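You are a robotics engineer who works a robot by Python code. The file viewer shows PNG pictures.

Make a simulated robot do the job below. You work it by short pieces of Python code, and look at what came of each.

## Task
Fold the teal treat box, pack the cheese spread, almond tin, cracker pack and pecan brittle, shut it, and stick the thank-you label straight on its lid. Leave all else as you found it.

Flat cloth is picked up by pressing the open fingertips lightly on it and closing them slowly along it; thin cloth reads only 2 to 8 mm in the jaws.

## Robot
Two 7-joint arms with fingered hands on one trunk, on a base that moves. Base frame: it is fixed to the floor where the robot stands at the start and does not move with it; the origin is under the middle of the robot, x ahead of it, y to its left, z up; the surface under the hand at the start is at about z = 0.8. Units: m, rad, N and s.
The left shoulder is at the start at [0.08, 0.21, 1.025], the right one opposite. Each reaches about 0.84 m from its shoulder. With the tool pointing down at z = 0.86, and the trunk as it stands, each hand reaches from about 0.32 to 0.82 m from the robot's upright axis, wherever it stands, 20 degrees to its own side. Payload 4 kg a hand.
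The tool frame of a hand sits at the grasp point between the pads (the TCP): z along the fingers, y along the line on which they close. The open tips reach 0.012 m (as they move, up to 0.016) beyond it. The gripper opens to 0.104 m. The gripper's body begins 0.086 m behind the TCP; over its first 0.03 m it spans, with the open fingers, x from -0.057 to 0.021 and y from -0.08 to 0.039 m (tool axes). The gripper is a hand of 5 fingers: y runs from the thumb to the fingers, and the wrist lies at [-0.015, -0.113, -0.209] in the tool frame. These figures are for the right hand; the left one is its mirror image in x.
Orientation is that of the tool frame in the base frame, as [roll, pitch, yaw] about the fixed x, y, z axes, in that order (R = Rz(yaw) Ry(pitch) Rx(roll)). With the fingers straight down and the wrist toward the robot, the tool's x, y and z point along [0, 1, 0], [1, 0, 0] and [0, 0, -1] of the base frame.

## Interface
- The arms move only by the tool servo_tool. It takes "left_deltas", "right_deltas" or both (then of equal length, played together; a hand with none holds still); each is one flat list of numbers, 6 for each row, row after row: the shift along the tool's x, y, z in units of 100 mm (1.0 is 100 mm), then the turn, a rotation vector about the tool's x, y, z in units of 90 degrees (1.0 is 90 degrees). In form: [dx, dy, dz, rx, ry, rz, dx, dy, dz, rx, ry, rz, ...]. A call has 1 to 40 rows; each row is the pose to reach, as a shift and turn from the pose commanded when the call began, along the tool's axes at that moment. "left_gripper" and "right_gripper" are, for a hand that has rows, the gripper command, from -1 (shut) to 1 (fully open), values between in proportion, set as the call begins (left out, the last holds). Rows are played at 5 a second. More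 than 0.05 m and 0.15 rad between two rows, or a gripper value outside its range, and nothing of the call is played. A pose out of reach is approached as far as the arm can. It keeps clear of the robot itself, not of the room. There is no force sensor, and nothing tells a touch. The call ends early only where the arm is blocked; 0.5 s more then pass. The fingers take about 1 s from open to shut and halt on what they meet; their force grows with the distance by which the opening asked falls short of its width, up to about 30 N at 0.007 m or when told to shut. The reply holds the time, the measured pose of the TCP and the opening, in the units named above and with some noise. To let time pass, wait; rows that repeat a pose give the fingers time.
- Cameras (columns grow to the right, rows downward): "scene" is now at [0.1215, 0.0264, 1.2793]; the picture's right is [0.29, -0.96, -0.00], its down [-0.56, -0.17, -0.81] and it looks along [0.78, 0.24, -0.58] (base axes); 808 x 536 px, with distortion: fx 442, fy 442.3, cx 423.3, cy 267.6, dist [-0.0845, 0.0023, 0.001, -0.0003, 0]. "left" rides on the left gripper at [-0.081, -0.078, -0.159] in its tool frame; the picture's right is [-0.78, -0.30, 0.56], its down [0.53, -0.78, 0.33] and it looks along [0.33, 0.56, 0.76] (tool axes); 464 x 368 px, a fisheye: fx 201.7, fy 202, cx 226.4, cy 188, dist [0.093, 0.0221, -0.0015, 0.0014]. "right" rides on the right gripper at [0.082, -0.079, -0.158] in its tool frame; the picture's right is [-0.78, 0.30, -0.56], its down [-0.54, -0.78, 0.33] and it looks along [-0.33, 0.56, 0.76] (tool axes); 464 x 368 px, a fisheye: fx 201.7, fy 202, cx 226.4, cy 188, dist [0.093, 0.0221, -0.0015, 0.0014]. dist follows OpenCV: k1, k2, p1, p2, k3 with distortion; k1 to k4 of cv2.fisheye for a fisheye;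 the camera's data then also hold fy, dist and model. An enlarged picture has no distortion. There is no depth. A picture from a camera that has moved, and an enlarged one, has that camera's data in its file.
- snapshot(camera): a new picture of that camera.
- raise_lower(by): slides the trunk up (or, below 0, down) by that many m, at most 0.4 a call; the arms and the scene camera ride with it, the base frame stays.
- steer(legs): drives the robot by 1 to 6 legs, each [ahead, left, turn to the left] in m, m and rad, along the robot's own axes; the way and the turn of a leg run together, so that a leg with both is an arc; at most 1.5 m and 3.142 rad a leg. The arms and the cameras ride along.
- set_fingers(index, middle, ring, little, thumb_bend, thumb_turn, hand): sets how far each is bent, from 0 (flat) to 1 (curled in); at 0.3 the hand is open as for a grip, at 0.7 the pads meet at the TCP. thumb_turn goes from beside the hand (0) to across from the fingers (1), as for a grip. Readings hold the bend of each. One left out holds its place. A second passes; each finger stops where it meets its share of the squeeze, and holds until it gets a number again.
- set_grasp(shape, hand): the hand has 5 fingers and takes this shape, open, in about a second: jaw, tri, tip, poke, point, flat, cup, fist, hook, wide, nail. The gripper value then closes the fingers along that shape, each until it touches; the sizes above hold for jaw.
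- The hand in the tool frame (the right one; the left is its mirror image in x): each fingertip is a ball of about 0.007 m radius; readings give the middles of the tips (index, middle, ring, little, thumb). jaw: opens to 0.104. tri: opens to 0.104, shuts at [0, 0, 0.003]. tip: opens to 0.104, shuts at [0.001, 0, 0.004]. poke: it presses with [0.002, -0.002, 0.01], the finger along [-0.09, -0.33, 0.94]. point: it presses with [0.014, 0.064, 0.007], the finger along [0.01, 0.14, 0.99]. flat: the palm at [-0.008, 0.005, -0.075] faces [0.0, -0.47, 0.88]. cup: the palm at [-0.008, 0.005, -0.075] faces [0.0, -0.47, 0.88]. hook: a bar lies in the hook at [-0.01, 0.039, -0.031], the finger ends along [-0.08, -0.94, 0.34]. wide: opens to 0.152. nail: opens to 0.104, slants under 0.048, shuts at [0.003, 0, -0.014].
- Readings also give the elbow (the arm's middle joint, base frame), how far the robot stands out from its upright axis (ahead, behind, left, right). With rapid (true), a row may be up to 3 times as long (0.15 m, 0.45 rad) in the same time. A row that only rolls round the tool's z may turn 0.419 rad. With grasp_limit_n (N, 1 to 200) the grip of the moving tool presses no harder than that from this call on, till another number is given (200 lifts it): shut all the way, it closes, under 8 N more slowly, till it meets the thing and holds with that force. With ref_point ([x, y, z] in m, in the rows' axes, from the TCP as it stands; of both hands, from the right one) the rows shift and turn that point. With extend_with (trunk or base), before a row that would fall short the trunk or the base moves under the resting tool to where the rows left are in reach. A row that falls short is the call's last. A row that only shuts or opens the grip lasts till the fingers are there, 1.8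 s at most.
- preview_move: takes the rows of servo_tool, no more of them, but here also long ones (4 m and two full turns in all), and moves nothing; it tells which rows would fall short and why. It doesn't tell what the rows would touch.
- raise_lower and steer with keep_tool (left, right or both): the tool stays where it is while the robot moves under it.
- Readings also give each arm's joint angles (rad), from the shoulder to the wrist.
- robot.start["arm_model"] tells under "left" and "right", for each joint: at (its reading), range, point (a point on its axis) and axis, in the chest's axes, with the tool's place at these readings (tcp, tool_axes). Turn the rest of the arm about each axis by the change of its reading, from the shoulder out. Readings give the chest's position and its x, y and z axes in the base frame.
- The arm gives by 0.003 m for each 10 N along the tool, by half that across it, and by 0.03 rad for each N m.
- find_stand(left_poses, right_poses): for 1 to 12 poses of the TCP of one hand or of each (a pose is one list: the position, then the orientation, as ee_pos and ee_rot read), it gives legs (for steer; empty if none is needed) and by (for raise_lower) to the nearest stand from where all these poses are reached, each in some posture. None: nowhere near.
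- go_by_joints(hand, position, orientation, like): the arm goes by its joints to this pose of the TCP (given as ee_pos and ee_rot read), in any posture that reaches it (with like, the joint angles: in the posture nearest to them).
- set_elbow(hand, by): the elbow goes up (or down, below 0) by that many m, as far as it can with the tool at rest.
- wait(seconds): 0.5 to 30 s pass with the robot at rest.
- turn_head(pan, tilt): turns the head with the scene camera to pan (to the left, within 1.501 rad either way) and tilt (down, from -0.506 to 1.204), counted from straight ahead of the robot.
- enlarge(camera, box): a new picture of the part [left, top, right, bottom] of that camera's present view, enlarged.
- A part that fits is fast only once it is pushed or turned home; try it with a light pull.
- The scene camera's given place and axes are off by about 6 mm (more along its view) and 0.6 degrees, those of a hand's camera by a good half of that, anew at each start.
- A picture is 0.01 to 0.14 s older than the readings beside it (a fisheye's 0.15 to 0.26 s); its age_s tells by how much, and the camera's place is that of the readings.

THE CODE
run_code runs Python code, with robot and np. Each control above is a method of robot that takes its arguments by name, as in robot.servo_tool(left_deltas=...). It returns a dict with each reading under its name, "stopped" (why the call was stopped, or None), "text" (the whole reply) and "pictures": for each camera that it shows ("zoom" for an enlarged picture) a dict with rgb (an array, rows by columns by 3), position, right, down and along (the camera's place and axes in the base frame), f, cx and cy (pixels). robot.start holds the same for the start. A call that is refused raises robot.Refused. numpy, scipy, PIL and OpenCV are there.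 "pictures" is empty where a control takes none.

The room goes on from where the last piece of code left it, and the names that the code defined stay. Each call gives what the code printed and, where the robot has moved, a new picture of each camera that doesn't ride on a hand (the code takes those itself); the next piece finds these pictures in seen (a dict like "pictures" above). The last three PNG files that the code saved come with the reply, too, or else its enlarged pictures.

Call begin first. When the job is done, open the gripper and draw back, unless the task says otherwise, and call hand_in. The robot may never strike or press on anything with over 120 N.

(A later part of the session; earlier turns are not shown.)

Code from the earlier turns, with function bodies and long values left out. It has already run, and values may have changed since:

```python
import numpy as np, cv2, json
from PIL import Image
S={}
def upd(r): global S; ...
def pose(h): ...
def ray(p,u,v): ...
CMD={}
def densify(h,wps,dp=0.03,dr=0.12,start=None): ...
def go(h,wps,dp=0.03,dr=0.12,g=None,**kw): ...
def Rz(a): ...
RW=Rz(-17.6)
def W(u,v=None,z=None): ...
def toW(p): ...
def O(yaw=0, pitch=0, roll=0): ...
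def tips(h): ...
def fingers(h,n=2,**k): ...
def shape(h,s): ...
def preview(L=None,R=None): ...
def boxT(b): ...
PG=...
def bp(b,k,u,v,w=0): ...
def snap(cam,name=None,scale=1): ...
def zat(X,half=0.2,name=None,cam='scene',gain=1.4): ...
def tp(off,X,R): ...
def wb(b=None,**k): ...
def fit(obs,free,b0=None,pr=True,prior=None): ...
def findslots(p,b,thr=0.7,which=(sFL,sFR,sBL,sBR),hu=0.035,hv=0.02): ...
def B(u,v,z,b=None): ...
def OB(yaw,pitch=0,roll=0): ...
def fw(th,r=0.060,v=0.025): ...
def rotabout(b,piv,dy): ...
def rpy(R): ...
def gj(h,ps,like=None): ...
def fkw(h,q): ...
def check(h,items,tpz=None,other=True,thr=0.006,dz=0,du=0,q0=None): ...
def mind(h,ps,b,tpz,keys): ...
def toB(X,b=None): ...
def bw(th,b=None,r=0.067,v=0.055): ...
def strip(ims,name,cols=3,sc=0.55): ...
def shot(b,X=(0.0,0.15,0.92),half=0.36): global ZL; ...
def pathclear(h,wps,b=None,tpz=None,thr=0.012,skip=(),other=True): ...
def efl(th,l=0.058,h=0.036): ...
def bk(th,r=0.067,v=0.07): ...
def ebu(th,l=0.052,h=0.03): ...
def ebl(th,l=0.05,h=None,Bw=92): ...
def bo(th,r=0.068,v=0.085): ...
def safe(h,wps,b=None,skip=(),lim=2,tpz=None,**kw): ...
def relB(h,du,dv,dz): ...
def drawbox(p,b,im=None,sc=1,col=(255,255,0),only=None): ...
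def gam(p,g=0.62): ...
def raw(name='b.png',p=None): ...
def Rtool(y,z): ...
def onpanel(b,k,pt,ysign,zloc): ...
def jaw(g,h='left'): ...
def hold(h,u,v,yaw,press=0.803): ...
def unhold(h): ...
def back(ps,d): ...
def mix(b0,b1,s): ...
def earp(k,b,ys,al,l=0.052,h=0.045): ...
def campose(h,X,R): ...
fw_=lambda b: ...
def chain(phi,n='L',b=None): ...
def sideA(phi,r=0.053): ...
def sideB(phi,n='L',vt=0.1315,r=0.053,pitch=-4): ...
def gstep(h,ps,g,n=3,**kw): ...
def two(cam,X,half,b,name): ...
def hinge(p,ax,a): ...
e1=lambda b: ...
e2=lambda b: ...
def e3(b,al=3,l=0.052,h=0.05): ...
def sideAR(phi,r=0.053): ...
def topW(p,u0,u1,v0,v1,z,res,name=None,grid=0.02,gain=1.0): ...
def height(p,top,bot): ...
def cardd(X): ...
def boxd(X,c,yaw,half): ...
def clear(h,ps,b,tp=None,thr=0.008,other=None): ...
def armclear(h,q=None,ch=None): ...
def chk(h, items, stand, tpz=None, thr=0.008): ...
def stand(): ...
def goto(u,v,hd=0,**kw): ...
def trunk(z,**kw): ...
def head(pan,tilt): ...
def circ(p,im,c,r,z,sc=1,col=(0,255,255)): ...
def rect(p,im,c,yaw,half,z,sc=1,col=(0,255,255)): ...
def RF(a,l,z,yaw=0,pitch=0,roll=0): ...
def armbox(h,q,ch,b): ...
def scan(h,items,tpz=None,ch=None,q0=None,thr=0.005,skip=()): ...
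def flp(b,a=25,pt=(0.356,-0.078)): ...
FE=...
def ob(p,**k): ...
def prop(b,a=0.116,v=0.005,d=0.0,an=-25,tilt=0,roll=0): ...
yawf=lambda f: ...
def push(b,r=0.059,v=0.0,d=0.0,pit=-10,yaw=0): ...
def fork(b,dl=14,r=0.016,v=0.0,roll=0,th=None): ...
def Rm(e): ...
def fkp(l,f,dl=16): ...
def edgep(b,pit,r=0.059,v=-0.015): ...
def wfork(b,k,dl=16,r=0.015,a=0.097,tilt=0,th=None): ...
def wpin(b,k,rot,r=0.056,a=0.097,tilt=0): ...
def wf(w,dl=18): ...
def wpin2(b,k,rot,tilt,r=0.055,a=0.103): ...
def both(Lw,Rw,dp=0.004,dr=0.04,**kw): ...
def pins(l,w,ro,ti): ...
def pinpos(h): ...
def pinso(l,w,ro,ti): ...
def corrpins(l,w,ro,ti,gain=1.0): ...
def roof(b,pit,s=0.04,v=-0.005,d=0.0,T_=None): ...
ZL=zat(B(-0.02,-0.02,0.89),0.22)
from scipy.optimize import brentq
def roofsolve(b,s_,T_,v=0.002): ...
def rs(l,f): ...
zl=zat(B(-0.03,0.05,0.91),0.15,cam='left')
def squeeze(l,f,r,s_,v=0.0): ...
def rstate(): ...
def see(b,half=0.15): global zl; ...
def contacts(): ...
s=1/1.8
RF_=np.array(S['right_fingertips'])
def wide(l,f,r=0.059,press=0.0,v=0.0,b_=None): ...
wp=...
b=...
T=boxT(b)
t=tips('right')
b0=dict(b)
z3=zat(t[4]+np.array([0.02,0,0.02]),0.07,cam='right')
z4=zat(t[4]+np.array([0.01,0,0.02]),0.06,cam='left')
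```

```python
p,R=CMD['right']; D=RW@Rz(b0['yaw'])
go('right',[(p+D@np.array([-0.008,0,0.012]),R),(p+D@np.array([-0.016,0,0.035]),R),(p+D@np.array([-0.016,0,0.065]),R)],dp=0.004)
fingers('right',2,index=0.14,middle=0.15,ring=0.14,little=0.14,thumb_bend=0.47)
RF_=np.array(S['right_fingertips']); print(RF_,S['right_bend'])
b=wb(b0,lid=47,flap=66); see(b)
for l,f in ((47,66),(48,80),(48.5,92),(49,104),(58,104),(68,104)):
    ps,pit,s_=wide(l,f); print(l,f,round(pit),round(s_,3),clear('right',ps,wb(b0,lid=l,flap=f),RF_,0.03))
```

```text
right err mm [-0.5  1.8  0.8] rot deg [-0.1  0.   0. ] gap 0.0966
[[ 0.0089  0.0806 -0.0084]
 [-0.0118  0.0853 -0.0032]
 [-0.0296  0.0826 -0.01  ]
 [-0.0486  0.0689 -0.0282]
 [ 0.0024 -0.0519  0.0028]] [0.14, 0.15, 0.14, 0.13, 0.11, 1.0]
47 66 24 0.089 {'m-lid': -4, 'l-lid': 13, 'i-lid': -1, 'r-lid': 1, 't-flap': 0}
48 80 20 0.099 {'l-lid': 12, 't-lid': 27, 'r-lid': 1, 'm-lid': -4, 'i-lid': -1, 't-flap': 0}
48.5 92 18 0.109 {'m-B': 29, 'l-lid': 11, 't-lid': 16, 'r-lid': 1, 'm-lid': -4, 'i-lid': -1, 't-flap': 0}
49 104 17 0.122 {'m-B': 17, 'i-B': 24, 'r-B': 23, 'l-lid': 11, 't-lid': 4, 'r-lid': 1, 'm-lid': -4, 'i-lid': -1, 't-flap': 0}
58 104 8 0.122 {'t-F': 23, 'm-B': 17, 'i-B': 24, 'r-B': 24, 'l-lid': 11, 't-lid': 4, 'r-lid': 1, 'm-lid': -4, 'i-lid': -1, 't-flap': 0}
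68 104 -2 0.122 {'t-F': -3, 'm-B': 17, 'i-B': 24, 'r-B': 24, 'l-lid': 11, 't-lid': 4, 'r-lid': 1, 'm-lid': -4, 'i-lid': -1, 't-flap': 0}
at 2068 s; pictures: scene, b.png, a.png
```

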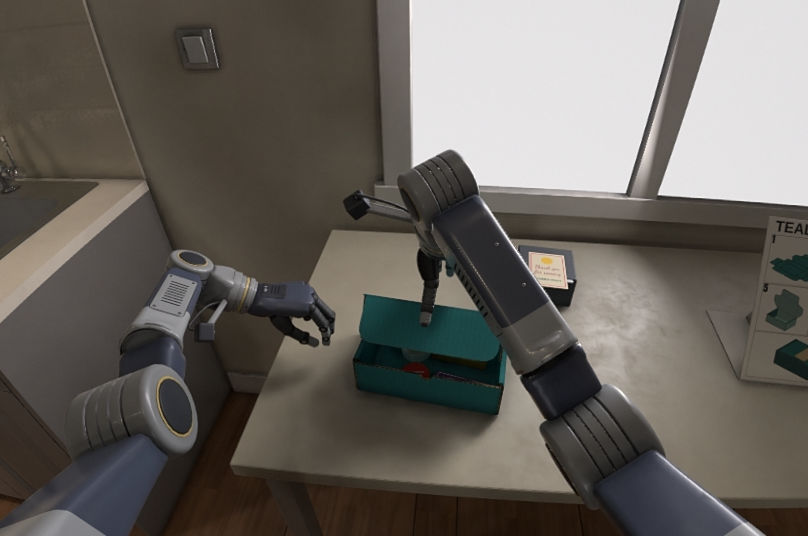

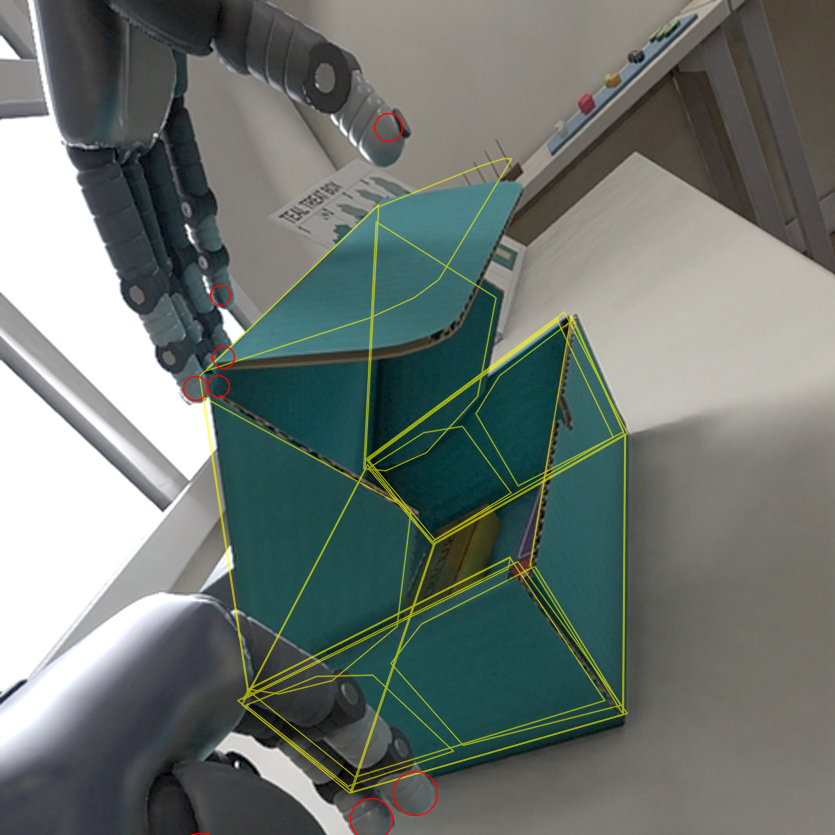

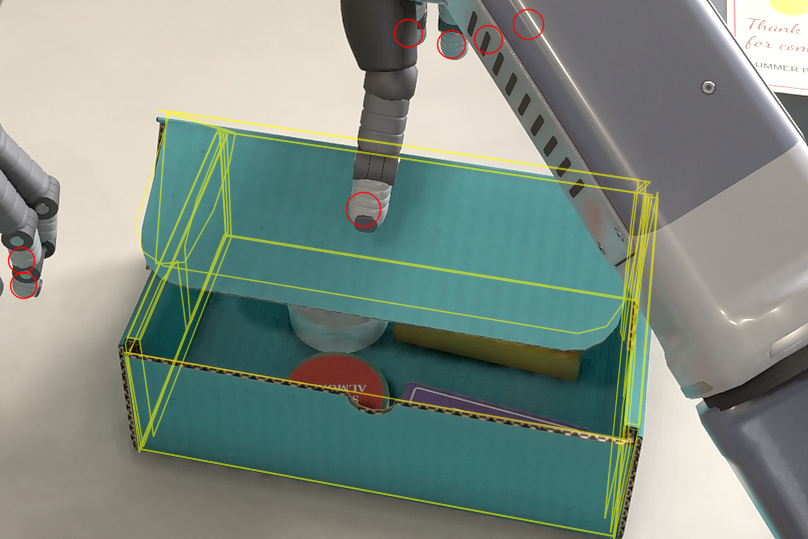

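```python
import inspect
b=wb(b0,lid=48.5,flap=74); see(b)
pr_=snap('right','c.png',2)
print(tips('right').round(4)); print({k:v for k,v in S.items() if 'right' in k})
print(PG)
print(FE)
```

```text
[[ 0.1453 -0.0569  0.9868]
 [ 0.1457 -0.078   0.9809]
 [ 0.1413 -0.0953  0.9881]
 [ 0.1278 -0.1123  1.0083]
 [ 0.0133 -0.0422  0.9969]]
{'right_ee_pos': [0.9166, 0.1193, 0.9914], 'right_ee_rot': [-2.981, 0.001, 1.104], 'right_finger_gap': 0.1179, 'right_shape': 'fingers', 'right_bend': [0.14, 0.15, 0.14, 0.13, 0.11, 1.0], 'right_fingertips': [[0.0089, 0.0806, -0.0084], [-0.0118, 0.0853, -0.0032], [-0.0296, 0.0826, -0.01], [-0.0486, 0.0689, -0.0282], [0.0024, -0.0519, 0.0028]], 'right_joint angles': [-0.164, 1.166, -0.475, 1.063, 0.145, -1.775, 0.723], 'right_elbow': [0.6115, 0.0375, 1.0448], "right joints allow a turn about the tool's z of": [1.047, -1.745]}
{'base': [(-0.0767, -0.1185), (0.0767, -0.1185), (0.0767, 0.1185), (-0.0767, 0.1185)], 'F': [(-0.155, -0.1175), (-0.0767, -0.1175), (-0.0767, 0.1175), (-0.155, 0.1175)], 'B': [(0.0767, -0.1175), (0.155, -0.1175), (0.155, 0.1175), (0.0767, 0.1175)], 'lid': [(0.155, -0.11), (0.304, -0.11), (0.304, 0.11), (0.155, 0.11)], 'flap': [(0.304, -0.105), (0.36, -0.105), (0.372, -0.099), (0.377, -0.088), (0.377, 0.088), (0.372, 0.099), (0.36, 0.105), (0.304, 0.105)], 'eBL': [(0.08, 0.1165), (0.08, 0.19), (0.137, 0.19), (0.149, 0.166), (0.153, 0.1165)], 'eFL': [(-0.08, 0.1165), (-0.08, 0.19), (-0.137, 0.19), (-0.149, 0.166), (-0.153, 0.1165)], 'sL': [(-0.078, 0.1185), (0.078, 0.1185), (0.078, 0.2), (-0.078, 0.2)], 'aL': [(-0.074, 0.2), (0.074, 0.2), (0.074, 0.2065), (-0.074, 0.2065)], 'bL': [(-0.074, 0.2065), (0.074, 0.2065), (0.071, 0.283), (-0.071, 0.283)], 'wL': [(0.157, 0.109), (0.159, 0.125), (0.178, 0.152), (0.22, 0.179), (0.273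, 0.179), (0.297, 0.109)], 'eBR': [(0.08, -0.1165), (0.08, -0.19), (0.137, -0.19), (0.149, -0.166), (0.153, -0.1165)], 'eFR': [(-0.08, -0.1165), (-0.08, -0.19), (-0.137, -0.19), (-0.149, -0.166), (-0.153, -0.1165)], 'sR': [(-0.078, -0.1185), (0.078, -0.1185), (0.078, -0.2), (-0.078, -0.2)], 'aR': [(-0.074, -0.2), (0.074, -0.2), (0.074, -0.2065), (-0.074, -0.2065)], 'bR': [(-0.074, -0.2065), (0.074, -0.2065), (0.071, -0.283), (-0.071, -0.283)], 'wR': [(0.157, -0.109), (0.159, -0.125), (0.178, -0.152), (0.22, -0.179), (0.273, -0.179), (0.297, -0.109)]}
{'FtL': ('F', (-0.155, 0.1175, 0)), 'FtR': ('F', (-0.155, -0.1175, 0)), 'FbL': ('F', (-0.0775, 0.1175, -0.0015)), 'FbR': ('F', (-0.0775, -0.1175, -0.0015)), 'wL1': ('wL', (0.273, 0.179, 0)), 'wL2': ('wL', (0.22, 0.179, 0)), 'wR1': ('wR', (0.273, -0.179, 0)), 'wR2': ('wR', (0.22, -0.179, 0)), 'lL': ('lid', (0.304, 0.11)), 'lR': ('lid', (0.304, -0.11)), 'hinge': ('lid', [(0.155, 0.11), (0.155, -0.11)]), 'ftip': ('flap', [(0.377, 0.088, 0), (0.377, -0.088, 0)]), 'fcr': ('lid', [(0.304, 0.11), (0.304, -0.11)]), 'Ftop': ('F', [(-0.155, 0.1175, 0), (-0.155, -0.1175, 0)]), 'ftL': ('flap', (0.377, 0.088, 0)), 'ftR': ('flap', (0.377, -0.088, 0)), 'Fbot': ('F', [(-0.0775, 0.1175, -0.0015), (-0.0775, -0.1175, -0.0015)]), 'bk': ('base', [(0.076, 0.11), (0.076, -0.11)]), 'nL': ('F', (-0.155, 0.0105, 0)), 'nR': ('F', (-0.155, -0.0105, 0))}
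at 2068 s; pictures: b.png, a.png, c.png
```

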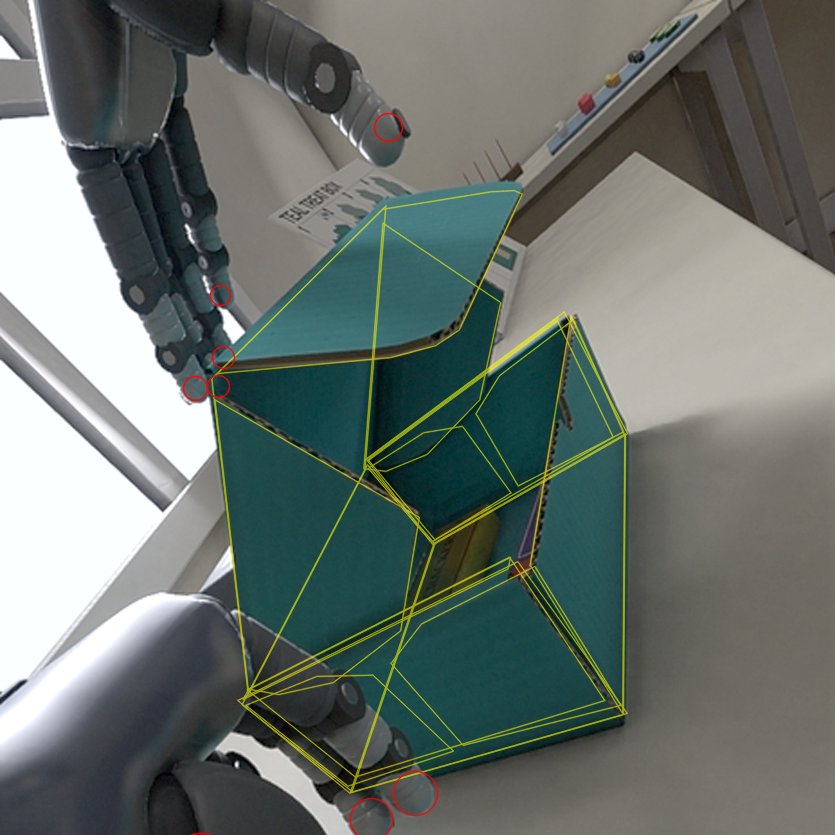

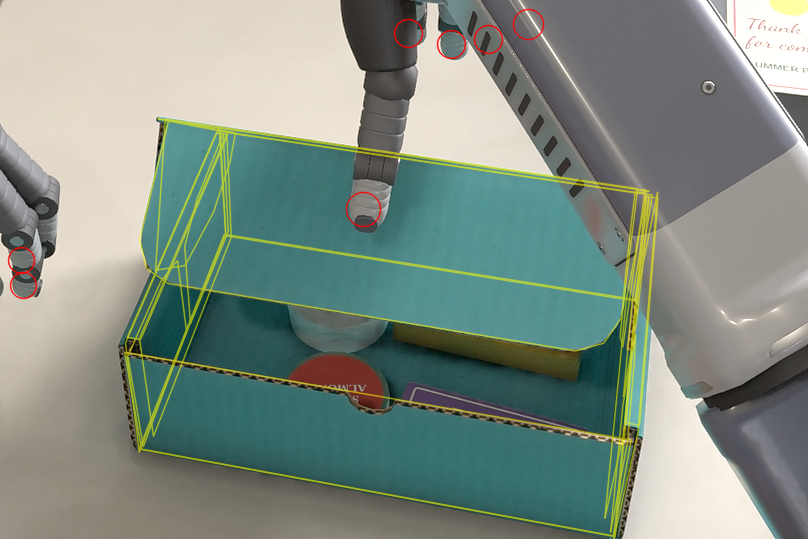

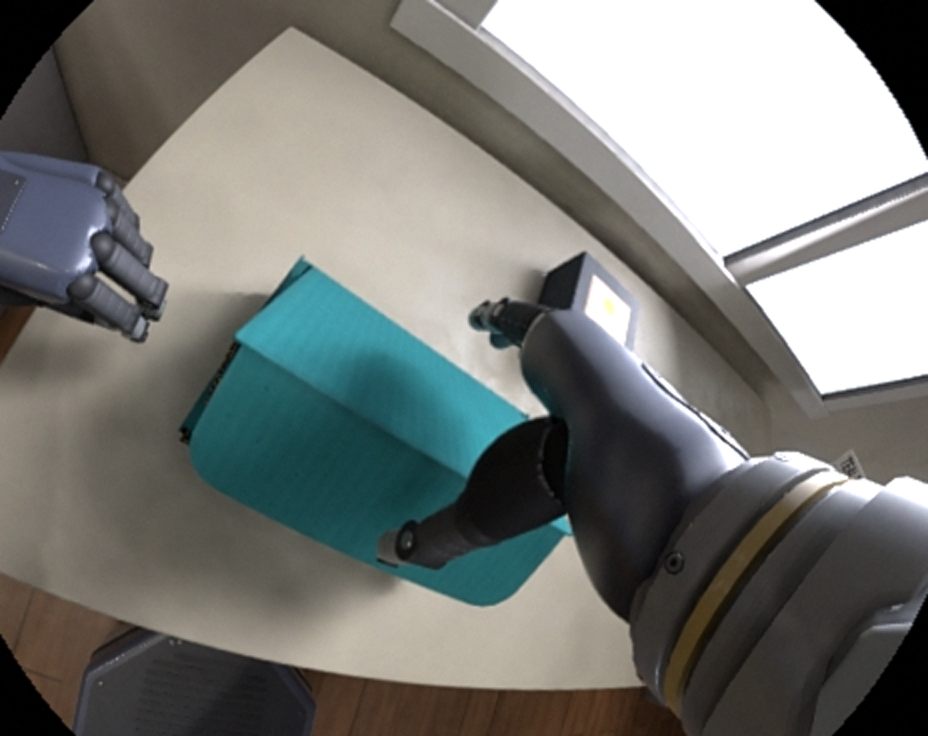

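```python
for tb in (0.47,0.55):
    fingers('right',thumb_bend=tb); print(tb,S['right_bend'],S['right_fingertips'])
print(S.get('text','')[:600] if 'text' in S else '')
b=wb(b0,lid=48.5,flap=74); see(b)
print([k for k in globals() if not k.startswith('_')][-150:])
```

```text
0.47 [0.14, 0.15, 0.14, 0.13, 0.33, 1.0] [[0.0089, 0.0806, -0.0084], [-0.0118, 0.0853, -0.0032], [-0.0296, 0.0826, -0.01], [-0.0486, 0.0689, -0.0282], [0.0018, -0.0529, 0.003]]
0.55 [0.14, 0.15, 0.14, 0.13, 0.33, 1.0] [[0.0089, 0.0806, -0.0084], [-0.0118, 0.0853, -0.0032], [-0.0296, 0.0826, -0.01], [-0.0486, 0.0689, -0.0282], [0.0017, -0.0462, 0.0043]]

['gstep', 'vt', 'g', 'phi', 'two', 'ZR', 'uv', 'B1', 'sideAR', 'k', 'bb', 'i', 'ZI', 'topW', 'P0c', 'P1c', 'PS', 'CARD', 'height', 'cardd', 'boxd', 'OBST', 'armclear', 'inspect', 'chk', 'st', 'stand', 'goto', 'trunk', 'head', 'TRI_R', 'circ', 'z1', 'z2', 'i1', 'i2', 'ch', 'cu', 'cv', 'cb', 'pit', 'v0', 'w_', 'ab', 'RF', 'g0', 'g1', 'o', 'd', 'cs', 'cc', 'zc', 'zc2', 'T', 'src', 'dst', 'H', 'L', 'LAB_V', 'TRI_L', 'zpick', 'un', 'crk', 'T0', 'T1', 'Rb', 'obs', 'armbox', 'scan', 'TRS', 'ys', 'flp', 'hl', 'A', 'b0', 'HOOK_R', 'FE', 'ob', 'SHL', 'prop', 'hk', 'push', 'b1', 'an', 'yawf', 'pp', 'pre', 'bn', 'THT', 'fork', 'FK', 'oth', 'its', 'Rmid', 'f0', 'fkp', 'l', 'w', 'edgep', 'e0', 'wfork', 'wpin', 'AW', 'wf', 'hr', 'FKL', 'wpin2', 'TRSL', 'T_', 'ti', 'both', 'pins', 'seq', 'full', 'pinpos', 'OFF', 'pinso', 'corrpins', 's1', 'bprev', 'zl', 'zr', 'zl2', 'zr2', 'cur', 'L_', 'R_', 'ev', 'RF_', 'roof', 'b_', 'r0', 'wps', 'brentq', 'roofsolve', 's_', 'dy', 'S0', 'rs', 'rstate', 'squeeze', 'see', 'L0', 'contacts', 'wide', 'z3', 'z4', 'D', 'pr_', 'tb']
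at 2072 s; pictures: scene, b.png, a.png
```

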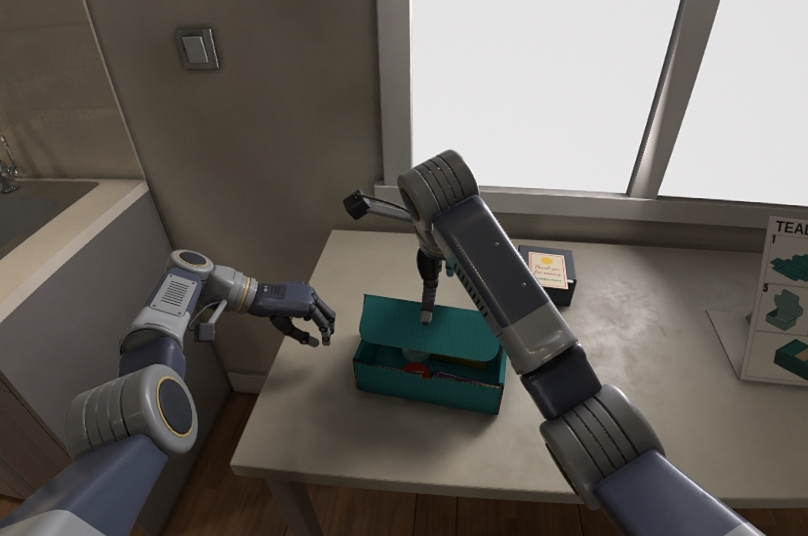

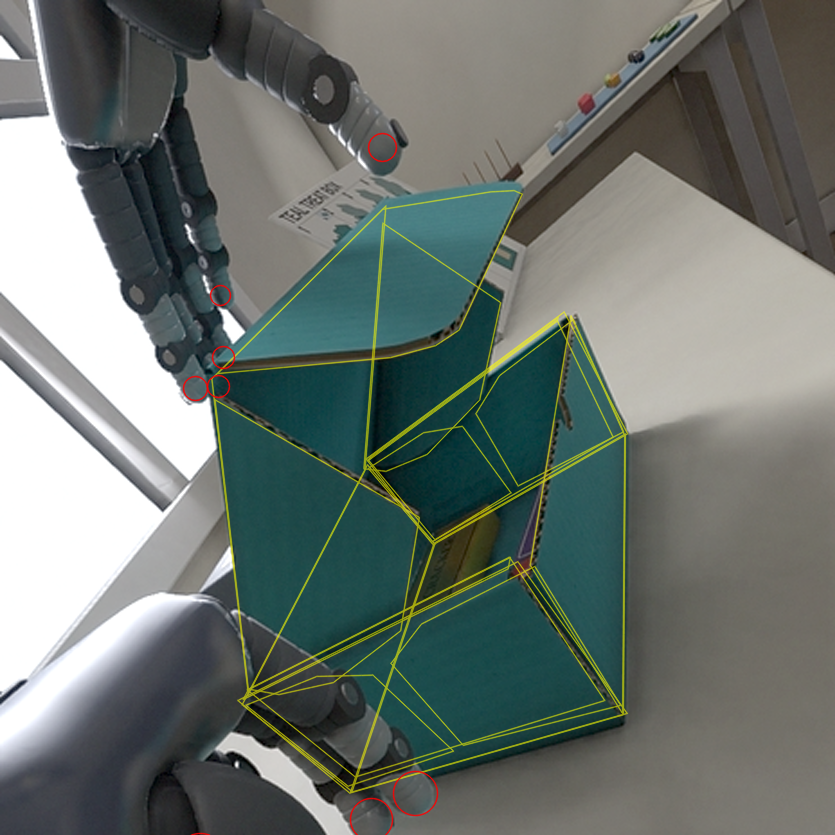

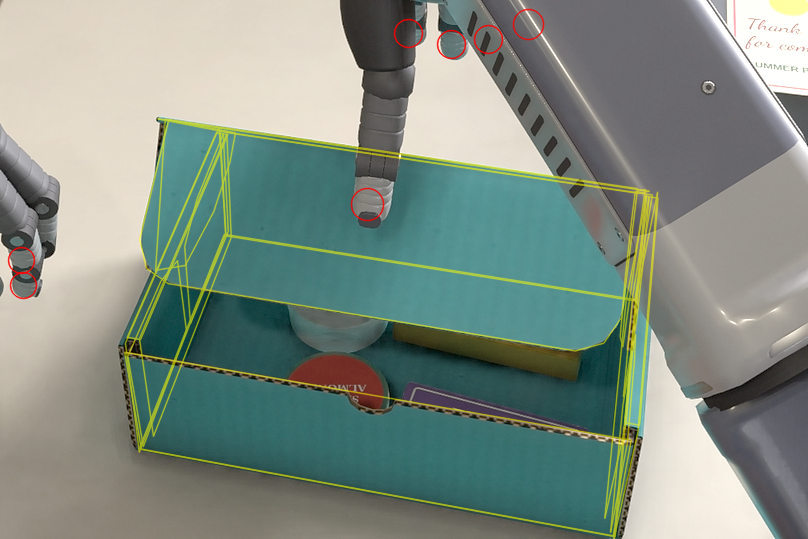

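```python
shape('right','jaw'); print(S['right_bend'],S['right_fingertips'])
fingers('right',thumb_bend=0.5); print(S['right_bend'],S['right_fingertips'])
fingers('right',index=0.15,middle=0.15,ring=0.15,little=0.15); print(S['right_bend'],S['right_fingertips'])
upd(robot.wait(seconds=2)); print(S['right_bend'],S['right_fingertips'])
see(b)
```

```text
[0.3, 0.3, 0.3, 0.32, 0.33, 0.97] [[0.0064, 0.0584, 0.0026], [-0.0111, 0.06, 0.0034], [-0.0279, 0.0605, -0.0002], [-0.0424, 0.0562, -0.0179], [0.0002, -0.0588, 0.0026]]
[0.3, 0.3, 0.3, 0.32, 0.56, 0.97] [[0.0064, 0.0584, 0.0026], [-0.0111, 0.06, 0.0034], [-0.0279, 0.0605, -0.0002], [-0.0424, 0.0562, -0.0179], [0.0044, -0.0355, 0.0029]]
[0.15, 0.15, 0.15, 0.15, 0.37, 1.0] [[0.0079, 0.0765, -0.0064], [-0.0112, 0.0836, -0.0029], [-0.0303, 0.0817, -0.0093], [-0.0476, 0.0677, -0.0268], [0.0037, -0.034, 0.0028]]
[0.15, 0.15, 0.15, 0.15, 0.37, 1.0] [[0.0082, 0.0777, -0.0069], [-0.0112, 0.0836, -0.0029], [-0.0303, 0.0817, -0.0093], [-0.0476, 0.0677, -0.0268], [0.0037, -0.034, 0.0028]]
at 2080 s; pictures: scene, b.png, a.png
```

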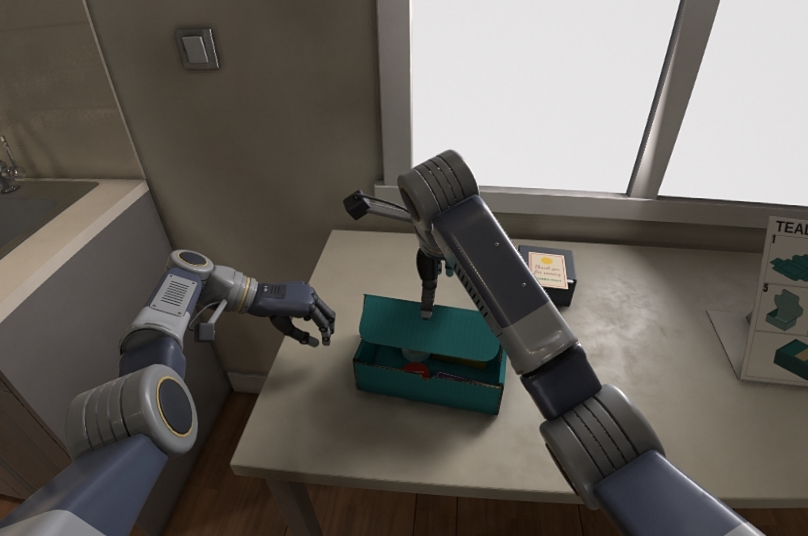

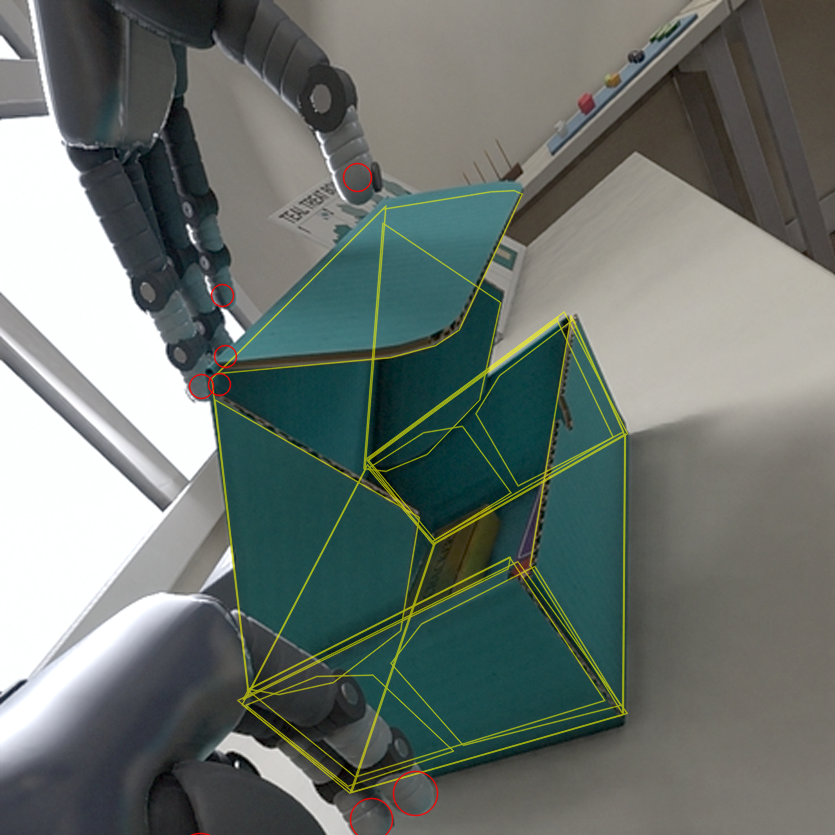

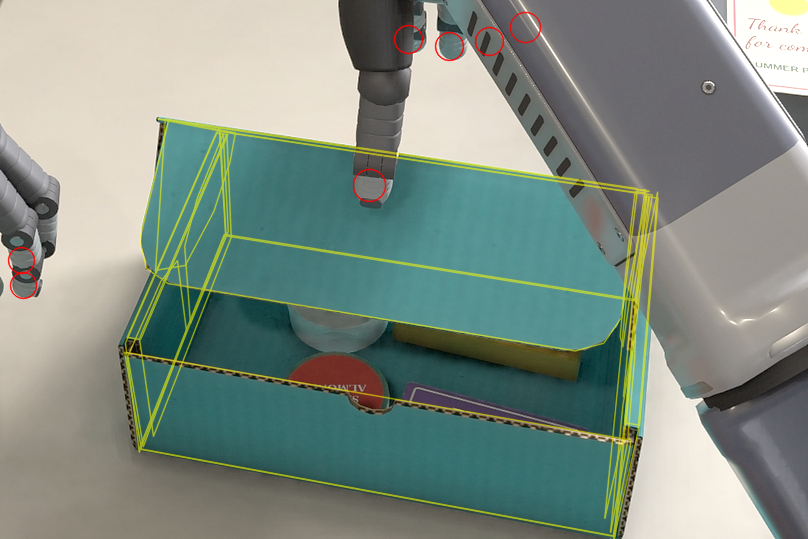

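```python
RF_=np.array(S['right_fingertips'])
P,R=pose('right')
def ontool(p,uv,x=0.003):
    o_,d_=ray(p,uv) if isinstance(ray(p,uv),tuple) else (np.array(p['position']),ray(p,uv))
    o_=R.T@(o_-P); d_=R.T@np.ravel(d_); return o_+d_*(x-o_[0])/d_[0]
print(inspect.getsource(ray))
TH=[ontool(zl,np.array(uv)/1.8) for uv in [(358,178),(325,97),(240,30),(300,120),(232,55),(340,175)]]
print(np.round(TH,4))
for l,f in [(48.5,74),(50,82),(52,90),(54,98),(56,103),(60,104),(64,104),(67,103)]:
    try:
        ps,pit,s=wide(l,f,r=0.057)
        bb=wb(b0,lid=l,flap=f); rid=ps[1].T@(W(bp(bb,'lid',0.304,0,0))-ps[0])
        print(l,f,'pit %.1f s %.3f'%(pit,s),'ridge in tool',rid.round(3),'tip',toB(bp(bb,'flap',0.377,0,0),b0).round(4))
    except Exception as e: print(l,f,e)
```

```text
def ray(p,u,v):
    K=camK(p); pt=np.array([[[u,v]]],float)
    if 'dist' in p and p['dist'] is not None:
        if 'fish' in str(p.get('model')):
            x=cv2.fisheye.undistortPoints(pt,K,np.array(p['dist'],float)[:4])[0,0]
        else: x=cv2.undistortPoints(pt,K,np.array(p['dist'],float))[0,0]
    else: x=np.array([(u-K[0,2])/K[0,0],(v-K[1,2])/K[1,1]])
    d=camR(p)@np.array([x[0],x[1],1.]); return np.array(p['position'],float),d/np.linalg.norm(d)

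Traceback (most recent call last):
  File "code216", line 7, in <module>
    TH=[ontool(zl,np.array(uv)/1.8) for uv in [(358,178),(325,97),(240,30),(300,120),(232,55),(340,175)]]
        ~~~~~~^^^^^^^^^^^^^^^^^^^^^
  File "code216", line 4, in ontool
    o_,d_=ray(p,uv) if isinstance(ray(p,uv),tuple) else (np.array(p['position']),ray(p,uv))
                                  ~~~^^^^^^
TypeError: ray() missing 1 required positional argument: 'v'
at 2080 s; pictures: none, as the robot has not moved
```

```python
def ontool(p,uv,x=0.003,h='right'):
    P,R=pose(h); o_,d_=ray(p,*uv)
    o_=R.T@(o_-P); d_=R.T@np.ravel(d_); return o_+d_*(x-o_[0])/d_[0]
TH=[ontool(zl,np.array(uv)/1.8) for uv in [(358,178),(325,97),(240,30),(300,120),(232,55),(340,175)]]
print(np.round(TH,4))
for l,f in [(48.5,74),(50,82),(52,90),(54,98),(56,103),(60,104),(64,104),(67,103)]:
    try:
        ps,pit,s=wide(l,f,r=0.057)
        bb=wb(b0,lid=l,flap=f); rid=ps[1].T@(W(bp(bb,'lid',0.304,0,0))-ps[0])
        print(l,f,'pit %.1f s %.3f'%(pit,s),'ridge in tool',rid.round(3),'tip',toB(bp(bb,'flap',0.377,0,0),b0).round(4))
    except Exception as e: print(l,f,e)
```

```text
[[ 0.003  -0.0338  0.0031]
 [ 0.003  -0.0425 -0.0186]
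 [ 0.003  -0.0356 -0.0498]
 [ 0.003  -0.0316 -0.0222]
 [ 0.003  -0.0287 -0.0492]
 [ 0.003  -0.0298 -0.0025]]
48.5 74 pit 16.5 s 0.073 ridge in tool [ 0.004  0.013 -0.033] tip [[-0.0924 -0.      0.9467]]
50 82 pit 13.2 s 0.078 ridge in tool [ 0.004  0.009 -0.037] tip [[-0.0882 -0.      0.9339]]
52 90 pit 10.0 s 0.085 ridge in tool [ 0.004  0.004 -0.042] tip [[-0.0827 -0.      0.9208]]
54 98 pit 7.4 s 0.092 ridge in tool [ 0.004 -0.002 -0.047] tip [[-0.0756 -0.      0.9094]]
56 103 pit 5.4 s 0.097 ridge in tool [ 0.004 -0.006 -0.049] tip [[-0.0708 -0.      0.9012]]
60 104 pit 1.4 s 0.098 ridge in tool [ 0.004 -0.007 -0.05 ] tip [[-0.0707  0.      0.8902]]
64 104 pit -2.6 s 0.098 ridge in tool [ 0.004 -0.007 -0.05 ] tip [[-0.071   0.      0.8797]]
67 103 pit -5.6 s 0.097 ridge in tool [ 0.004 -0.006 -0.049] tip [[-0.0719  0.      0.8721]]
at 2080 s; pictures: none, as the robot has not moved
```

```python
BX=wb(b0,lid=48.5,flap=74)
p0,_,_=wide(48.5,74,r=0.057)
up=(p0[0]+np.array([0,0,0.03]),p0[1]); up2=(p0[0]+np.array([0,0,0.005]),p0[1])
print(preview(R=densify('right',[up,up2,p0,wide(56,103,r=0.057)[0],wide(67,103,r=0.057)[0]],0.03,0.12)))
print(toB(toW(pose('right')[0])),toB(toW(up[0])))
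up0=(up[0]+np.array([0,0,0.02]),up[1])
go('right',[up0,up,up2],dp=0.01,dr=0.05)
see(BX)
```

```text
every row is in reach
right fingertips at the last pose, as now bent (base frame): [[0.973, 0.095, 0.911], [0.97, 0.075, 0.907], [0.958, 0.06, 0.913], [0.936, 0.051, 0.929], [0.872, 0.141, 0.89]]
[[-0.0291  0.0017  0.9914]] [[-0.0502 -0.0037  0.9861]]
right err mm [-0.7  1.6  0.4] rot deg [-0.   0.2  0.2] gap 0.099
at 2083 s; pictures: scene, b.png, a.png
```

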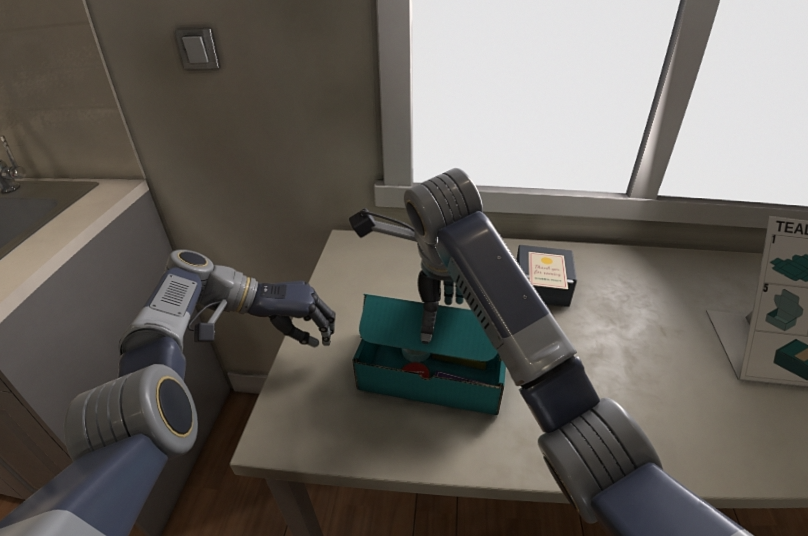

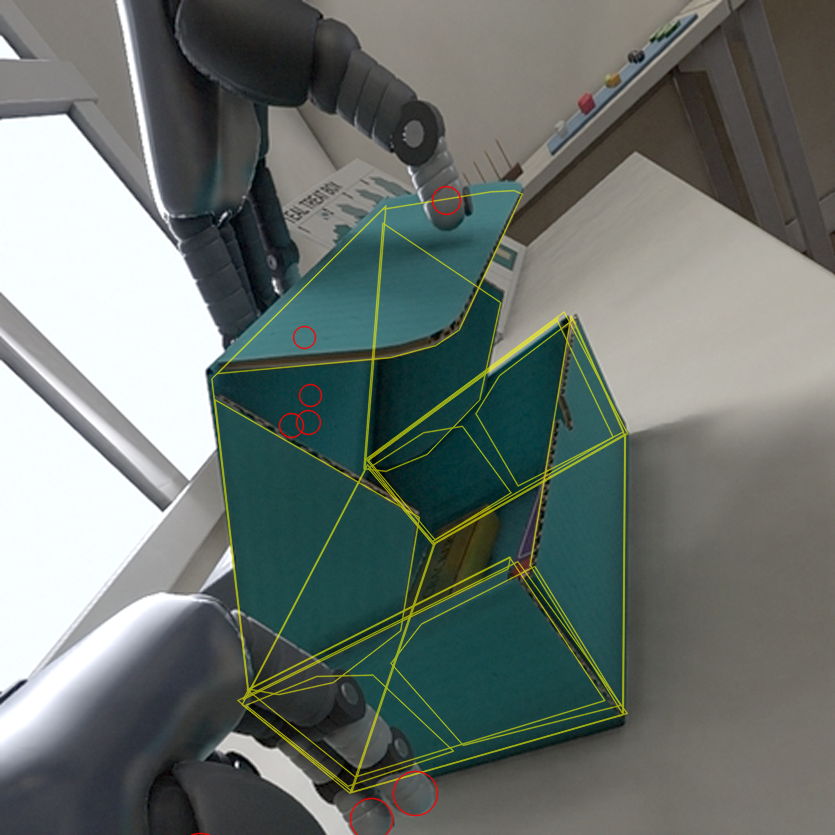

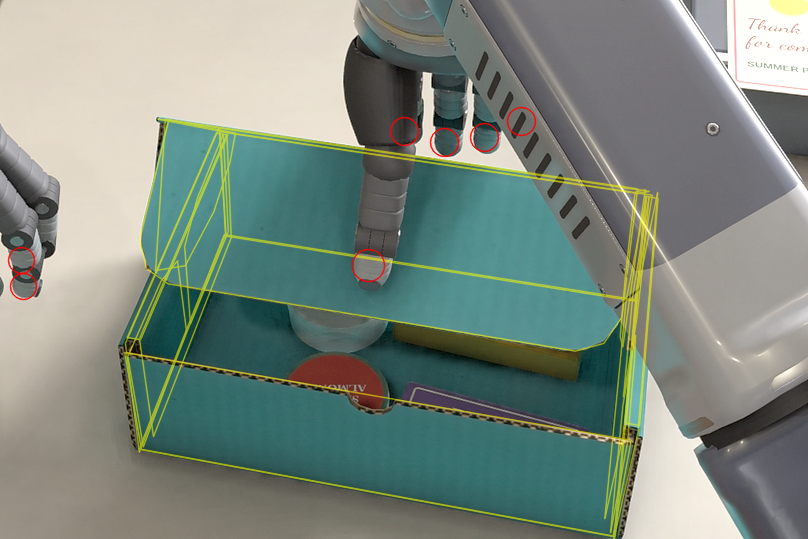

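```python
go('right',[wide(l,f,r=0.057)[0] for l,f in [(48.5,74),(49.5,78),(50.5,83),(51.5,88),(52.5,92)]],dp=0.003,dr=0.03)
print(contacts(),S['right_fingertips']); see(wb(b0,lid=52.5,flap=92))
```

```text
right err mm [-1.   0.8  2. ] rot deg [0.  0.1 0.1] gap 0.1058
(53.0, 82.0, 'r', np.float64(0.0591), 's', np.float64(0.0856), 0.1058, array([-1. ,  0.8,  2. ])) [[0.0081, 0.0787, -0.0082], [-0.0106, 0.0855, -0.0031], [-0.0303, 0.0817, -0.0093], [-0.0476, 0.0677, -0.0268], [0.0002, -0.041, 0.0013]]
at 2086 s; pictures: scene, b.png, a.png
```

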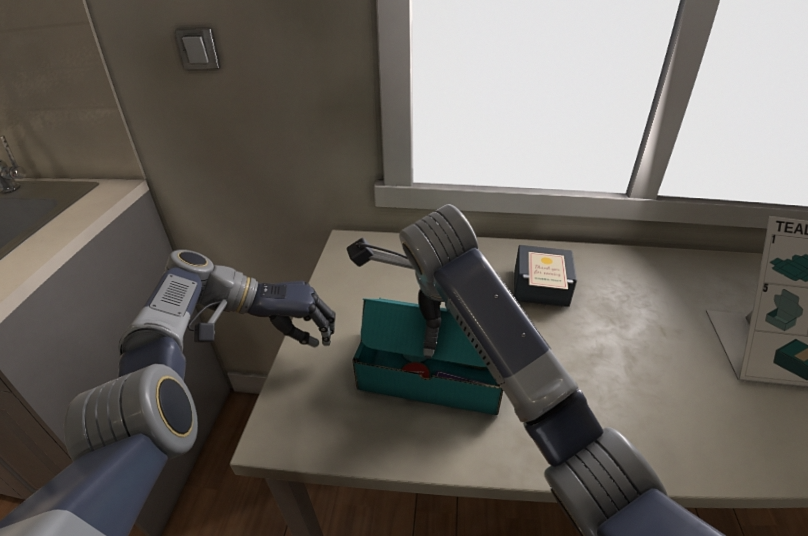

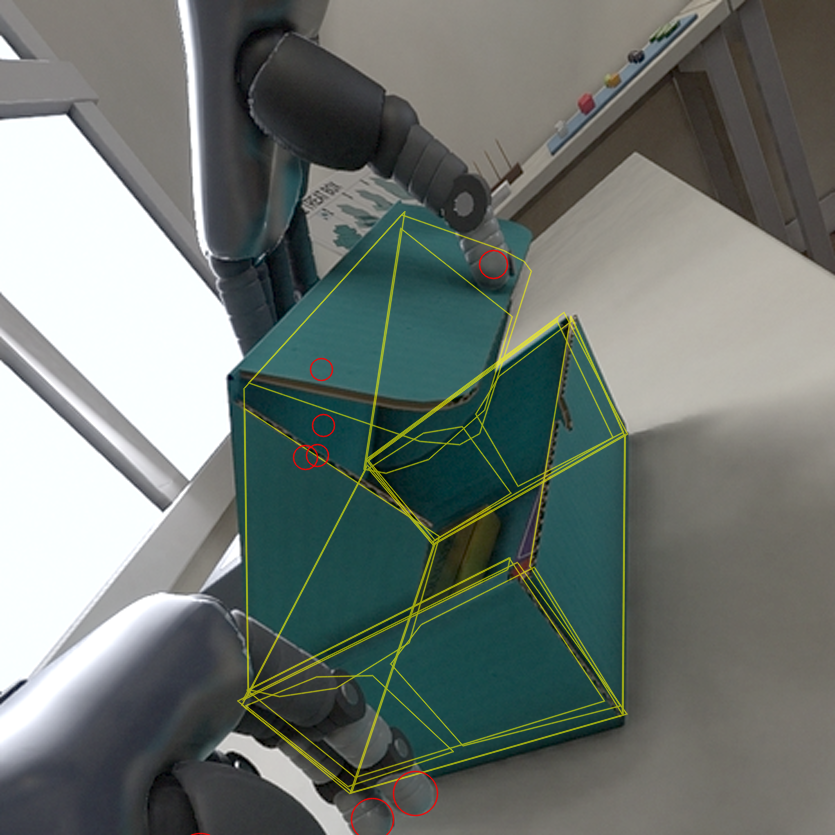

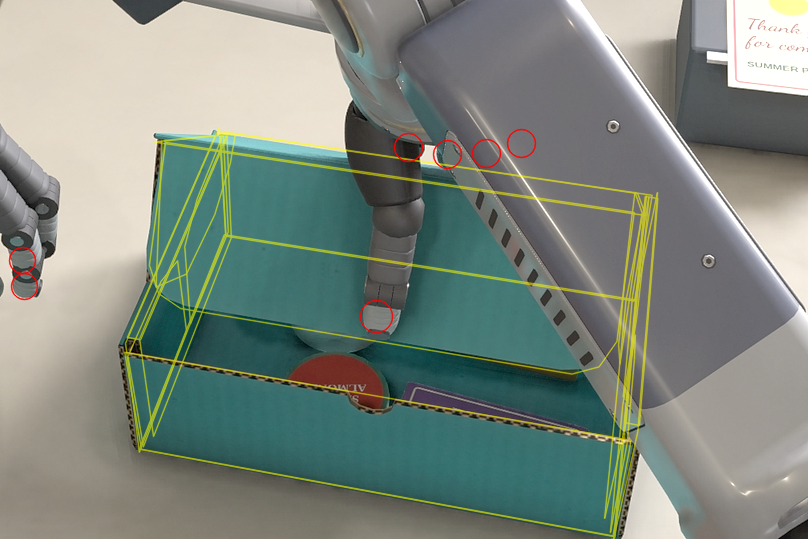

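```python
fingers('right',thumb_bend=0.58,n=2)
print(contacts(),S['right_bend'],S['right_fingertips']); see(wb(b0,lid=52.5,flap=92))
```

```text
(53.1, 84.5, 'r', np.float64(0.0602), 's', np.float64(0.0856), 0.1054, array([-1.1,  0.6,  2. ])) [0.15, 0.15, 0.15, 0.15, 0.33, 1.0] [[0.0081, 0.0787, -0.0082], [-0.0106, 0.0855, -0.0031], [-0.0303, 0.0817, -0.0093], [-0.0476, 0.0677, -0.0268], [0.0045, -0.0397, 0.0044]]
at 2087 s; pictures: scene, b.png, a.png
```

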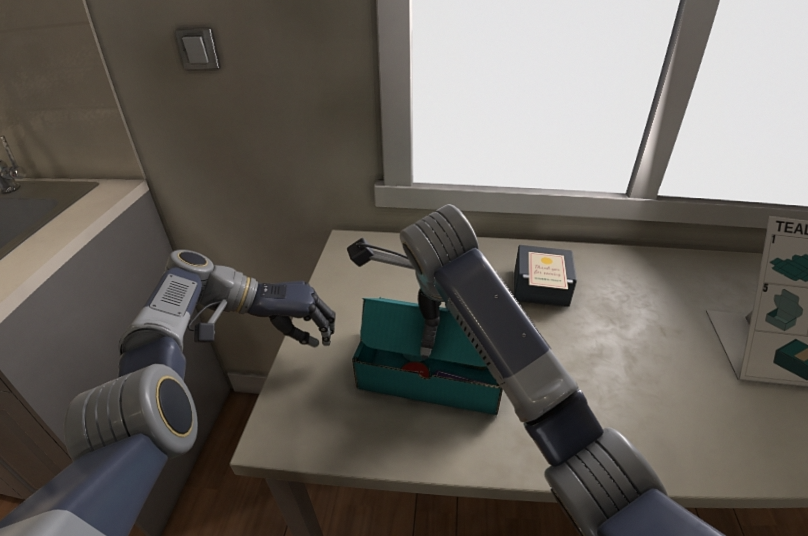

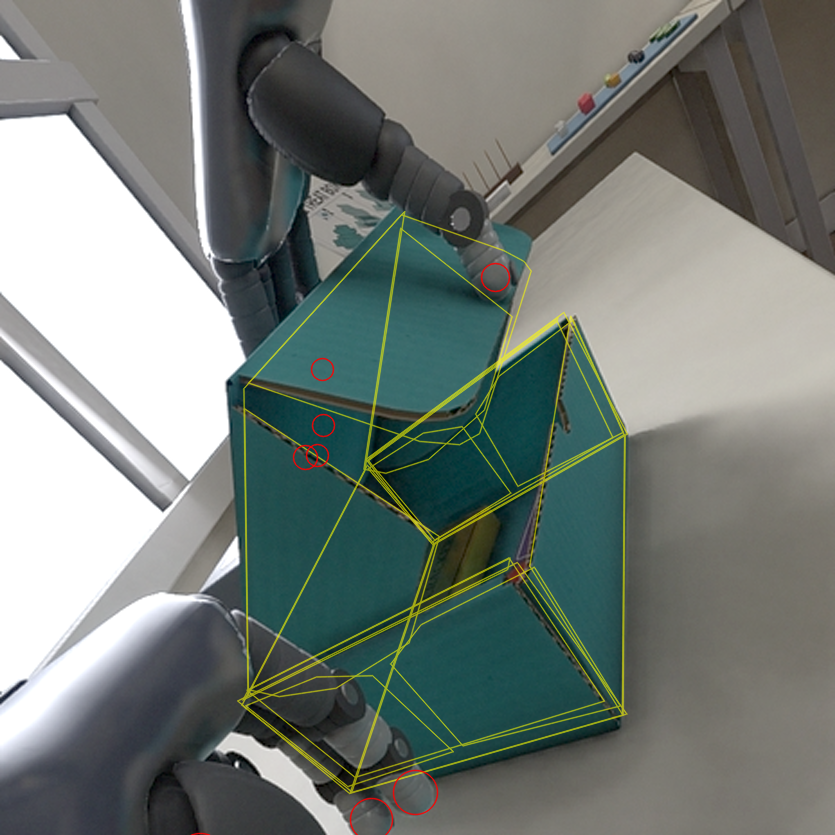

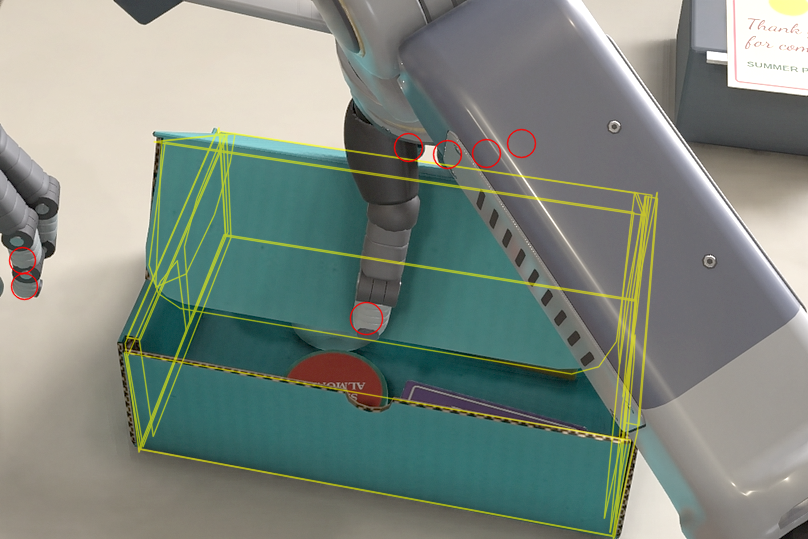

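```python
go('right',[wide(l,f,r=0.057)[0] for l,f in [(51,85),(49,76),(47,68)]],dp=0.005,dr=0.04)
go('right',[(CMD['right'][0]+np.array([0,0,0.05]),CMD['right'][1])],dp=0.015)
fingers('right',index=0.45,middle=0.45,ring=0.45,little=0.45,thumb_turn=0.0,thumb_bend=0.2,n=3)
print(S['right_bend'],S['right_fingertips'])
see(wb(b0,lid=48.5,flap=74))
print([j['range'] for j in robot.start['arm_model']['right']['joints']] if 'joints' in robot.start['arm_model']['right'] else robot.start['arm_model']['right'])
print(S['left_fingertips'],stand())
```

```text
right err mm [-0.3 -0.3  0. ] rot deg [ 0.2 -0.1  0.1] gap 0.102
right err mm [ 0.2 -0.2  2.1] rot deg [ 0.  -0.1  0.2] gap 0.102
[0.45, 0.45, 0.45, 0.45, 0.22, 0.23] [[0.0059, 0.04, 0.0047], [-0.0118, 0.0402, 0.0038], [-0.0269, 0.0394, 0.0006], [-0.0423, 0.0428, -0.0137], [0.099, -0.0492, -0.0565]]
{'at': [1.31319, 1.53327, -0.89256, 1.43972, 1.38213, -1.58982, 0.04939], 'range': [[-1.8675, 1.8675], [-1.15192, 2.16421], [-2.56563, 2.56563], [0.03491, 2.56563], [-2.86234, 2.86234], [-2.00713, 2.00713], [-3.00197, 3.00197]], 'point': [[0.0776, -0.2097, 0.0703], [0.0777, -0.2097, 0.0003], [0.1006, -0.2967, -0.003], [0.139, -0.5031, -0.0233], [0.2112, -0.4789, 0.0385], [0.3712, -0.4691, 0.1646], [0.4135, -0.4692, 0.1088]], 'axis': [[0.0022, -0.0003, -1.0], [-0.967, -0.2547, -0.0021], [0.2546, -0.9663, -0.0368], [-0.601, -0.1879, 0.7768], [0.7844, 0.0479, 0.6184], [0.038, -0.9989, 0.0292], [0.6041, -0.0003, -0.7969]], 'slides': [False, False, False, False, False, False, False], 'tcp': [0.4853, -0.4541, -0.0443], 'tool_axes': [[0.0013, 1.0, 0.0006], [1.0, -0.0013, 0.0029], [0.0029, 0.0006, -1.0]]}
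[[-0.0086, 0.0103, 0.0043], [0.0086, 0.0098, 0.0033], [0.025, -0.0068, -0.0552], [0.0358, -0.0074, -0.0626], [0.0001, -0.0105, 0.0028]] (array([-0.554, -0.066,  1.181]), 3.0)
at 2094 s; pictures: scene, b.png, a.png
```

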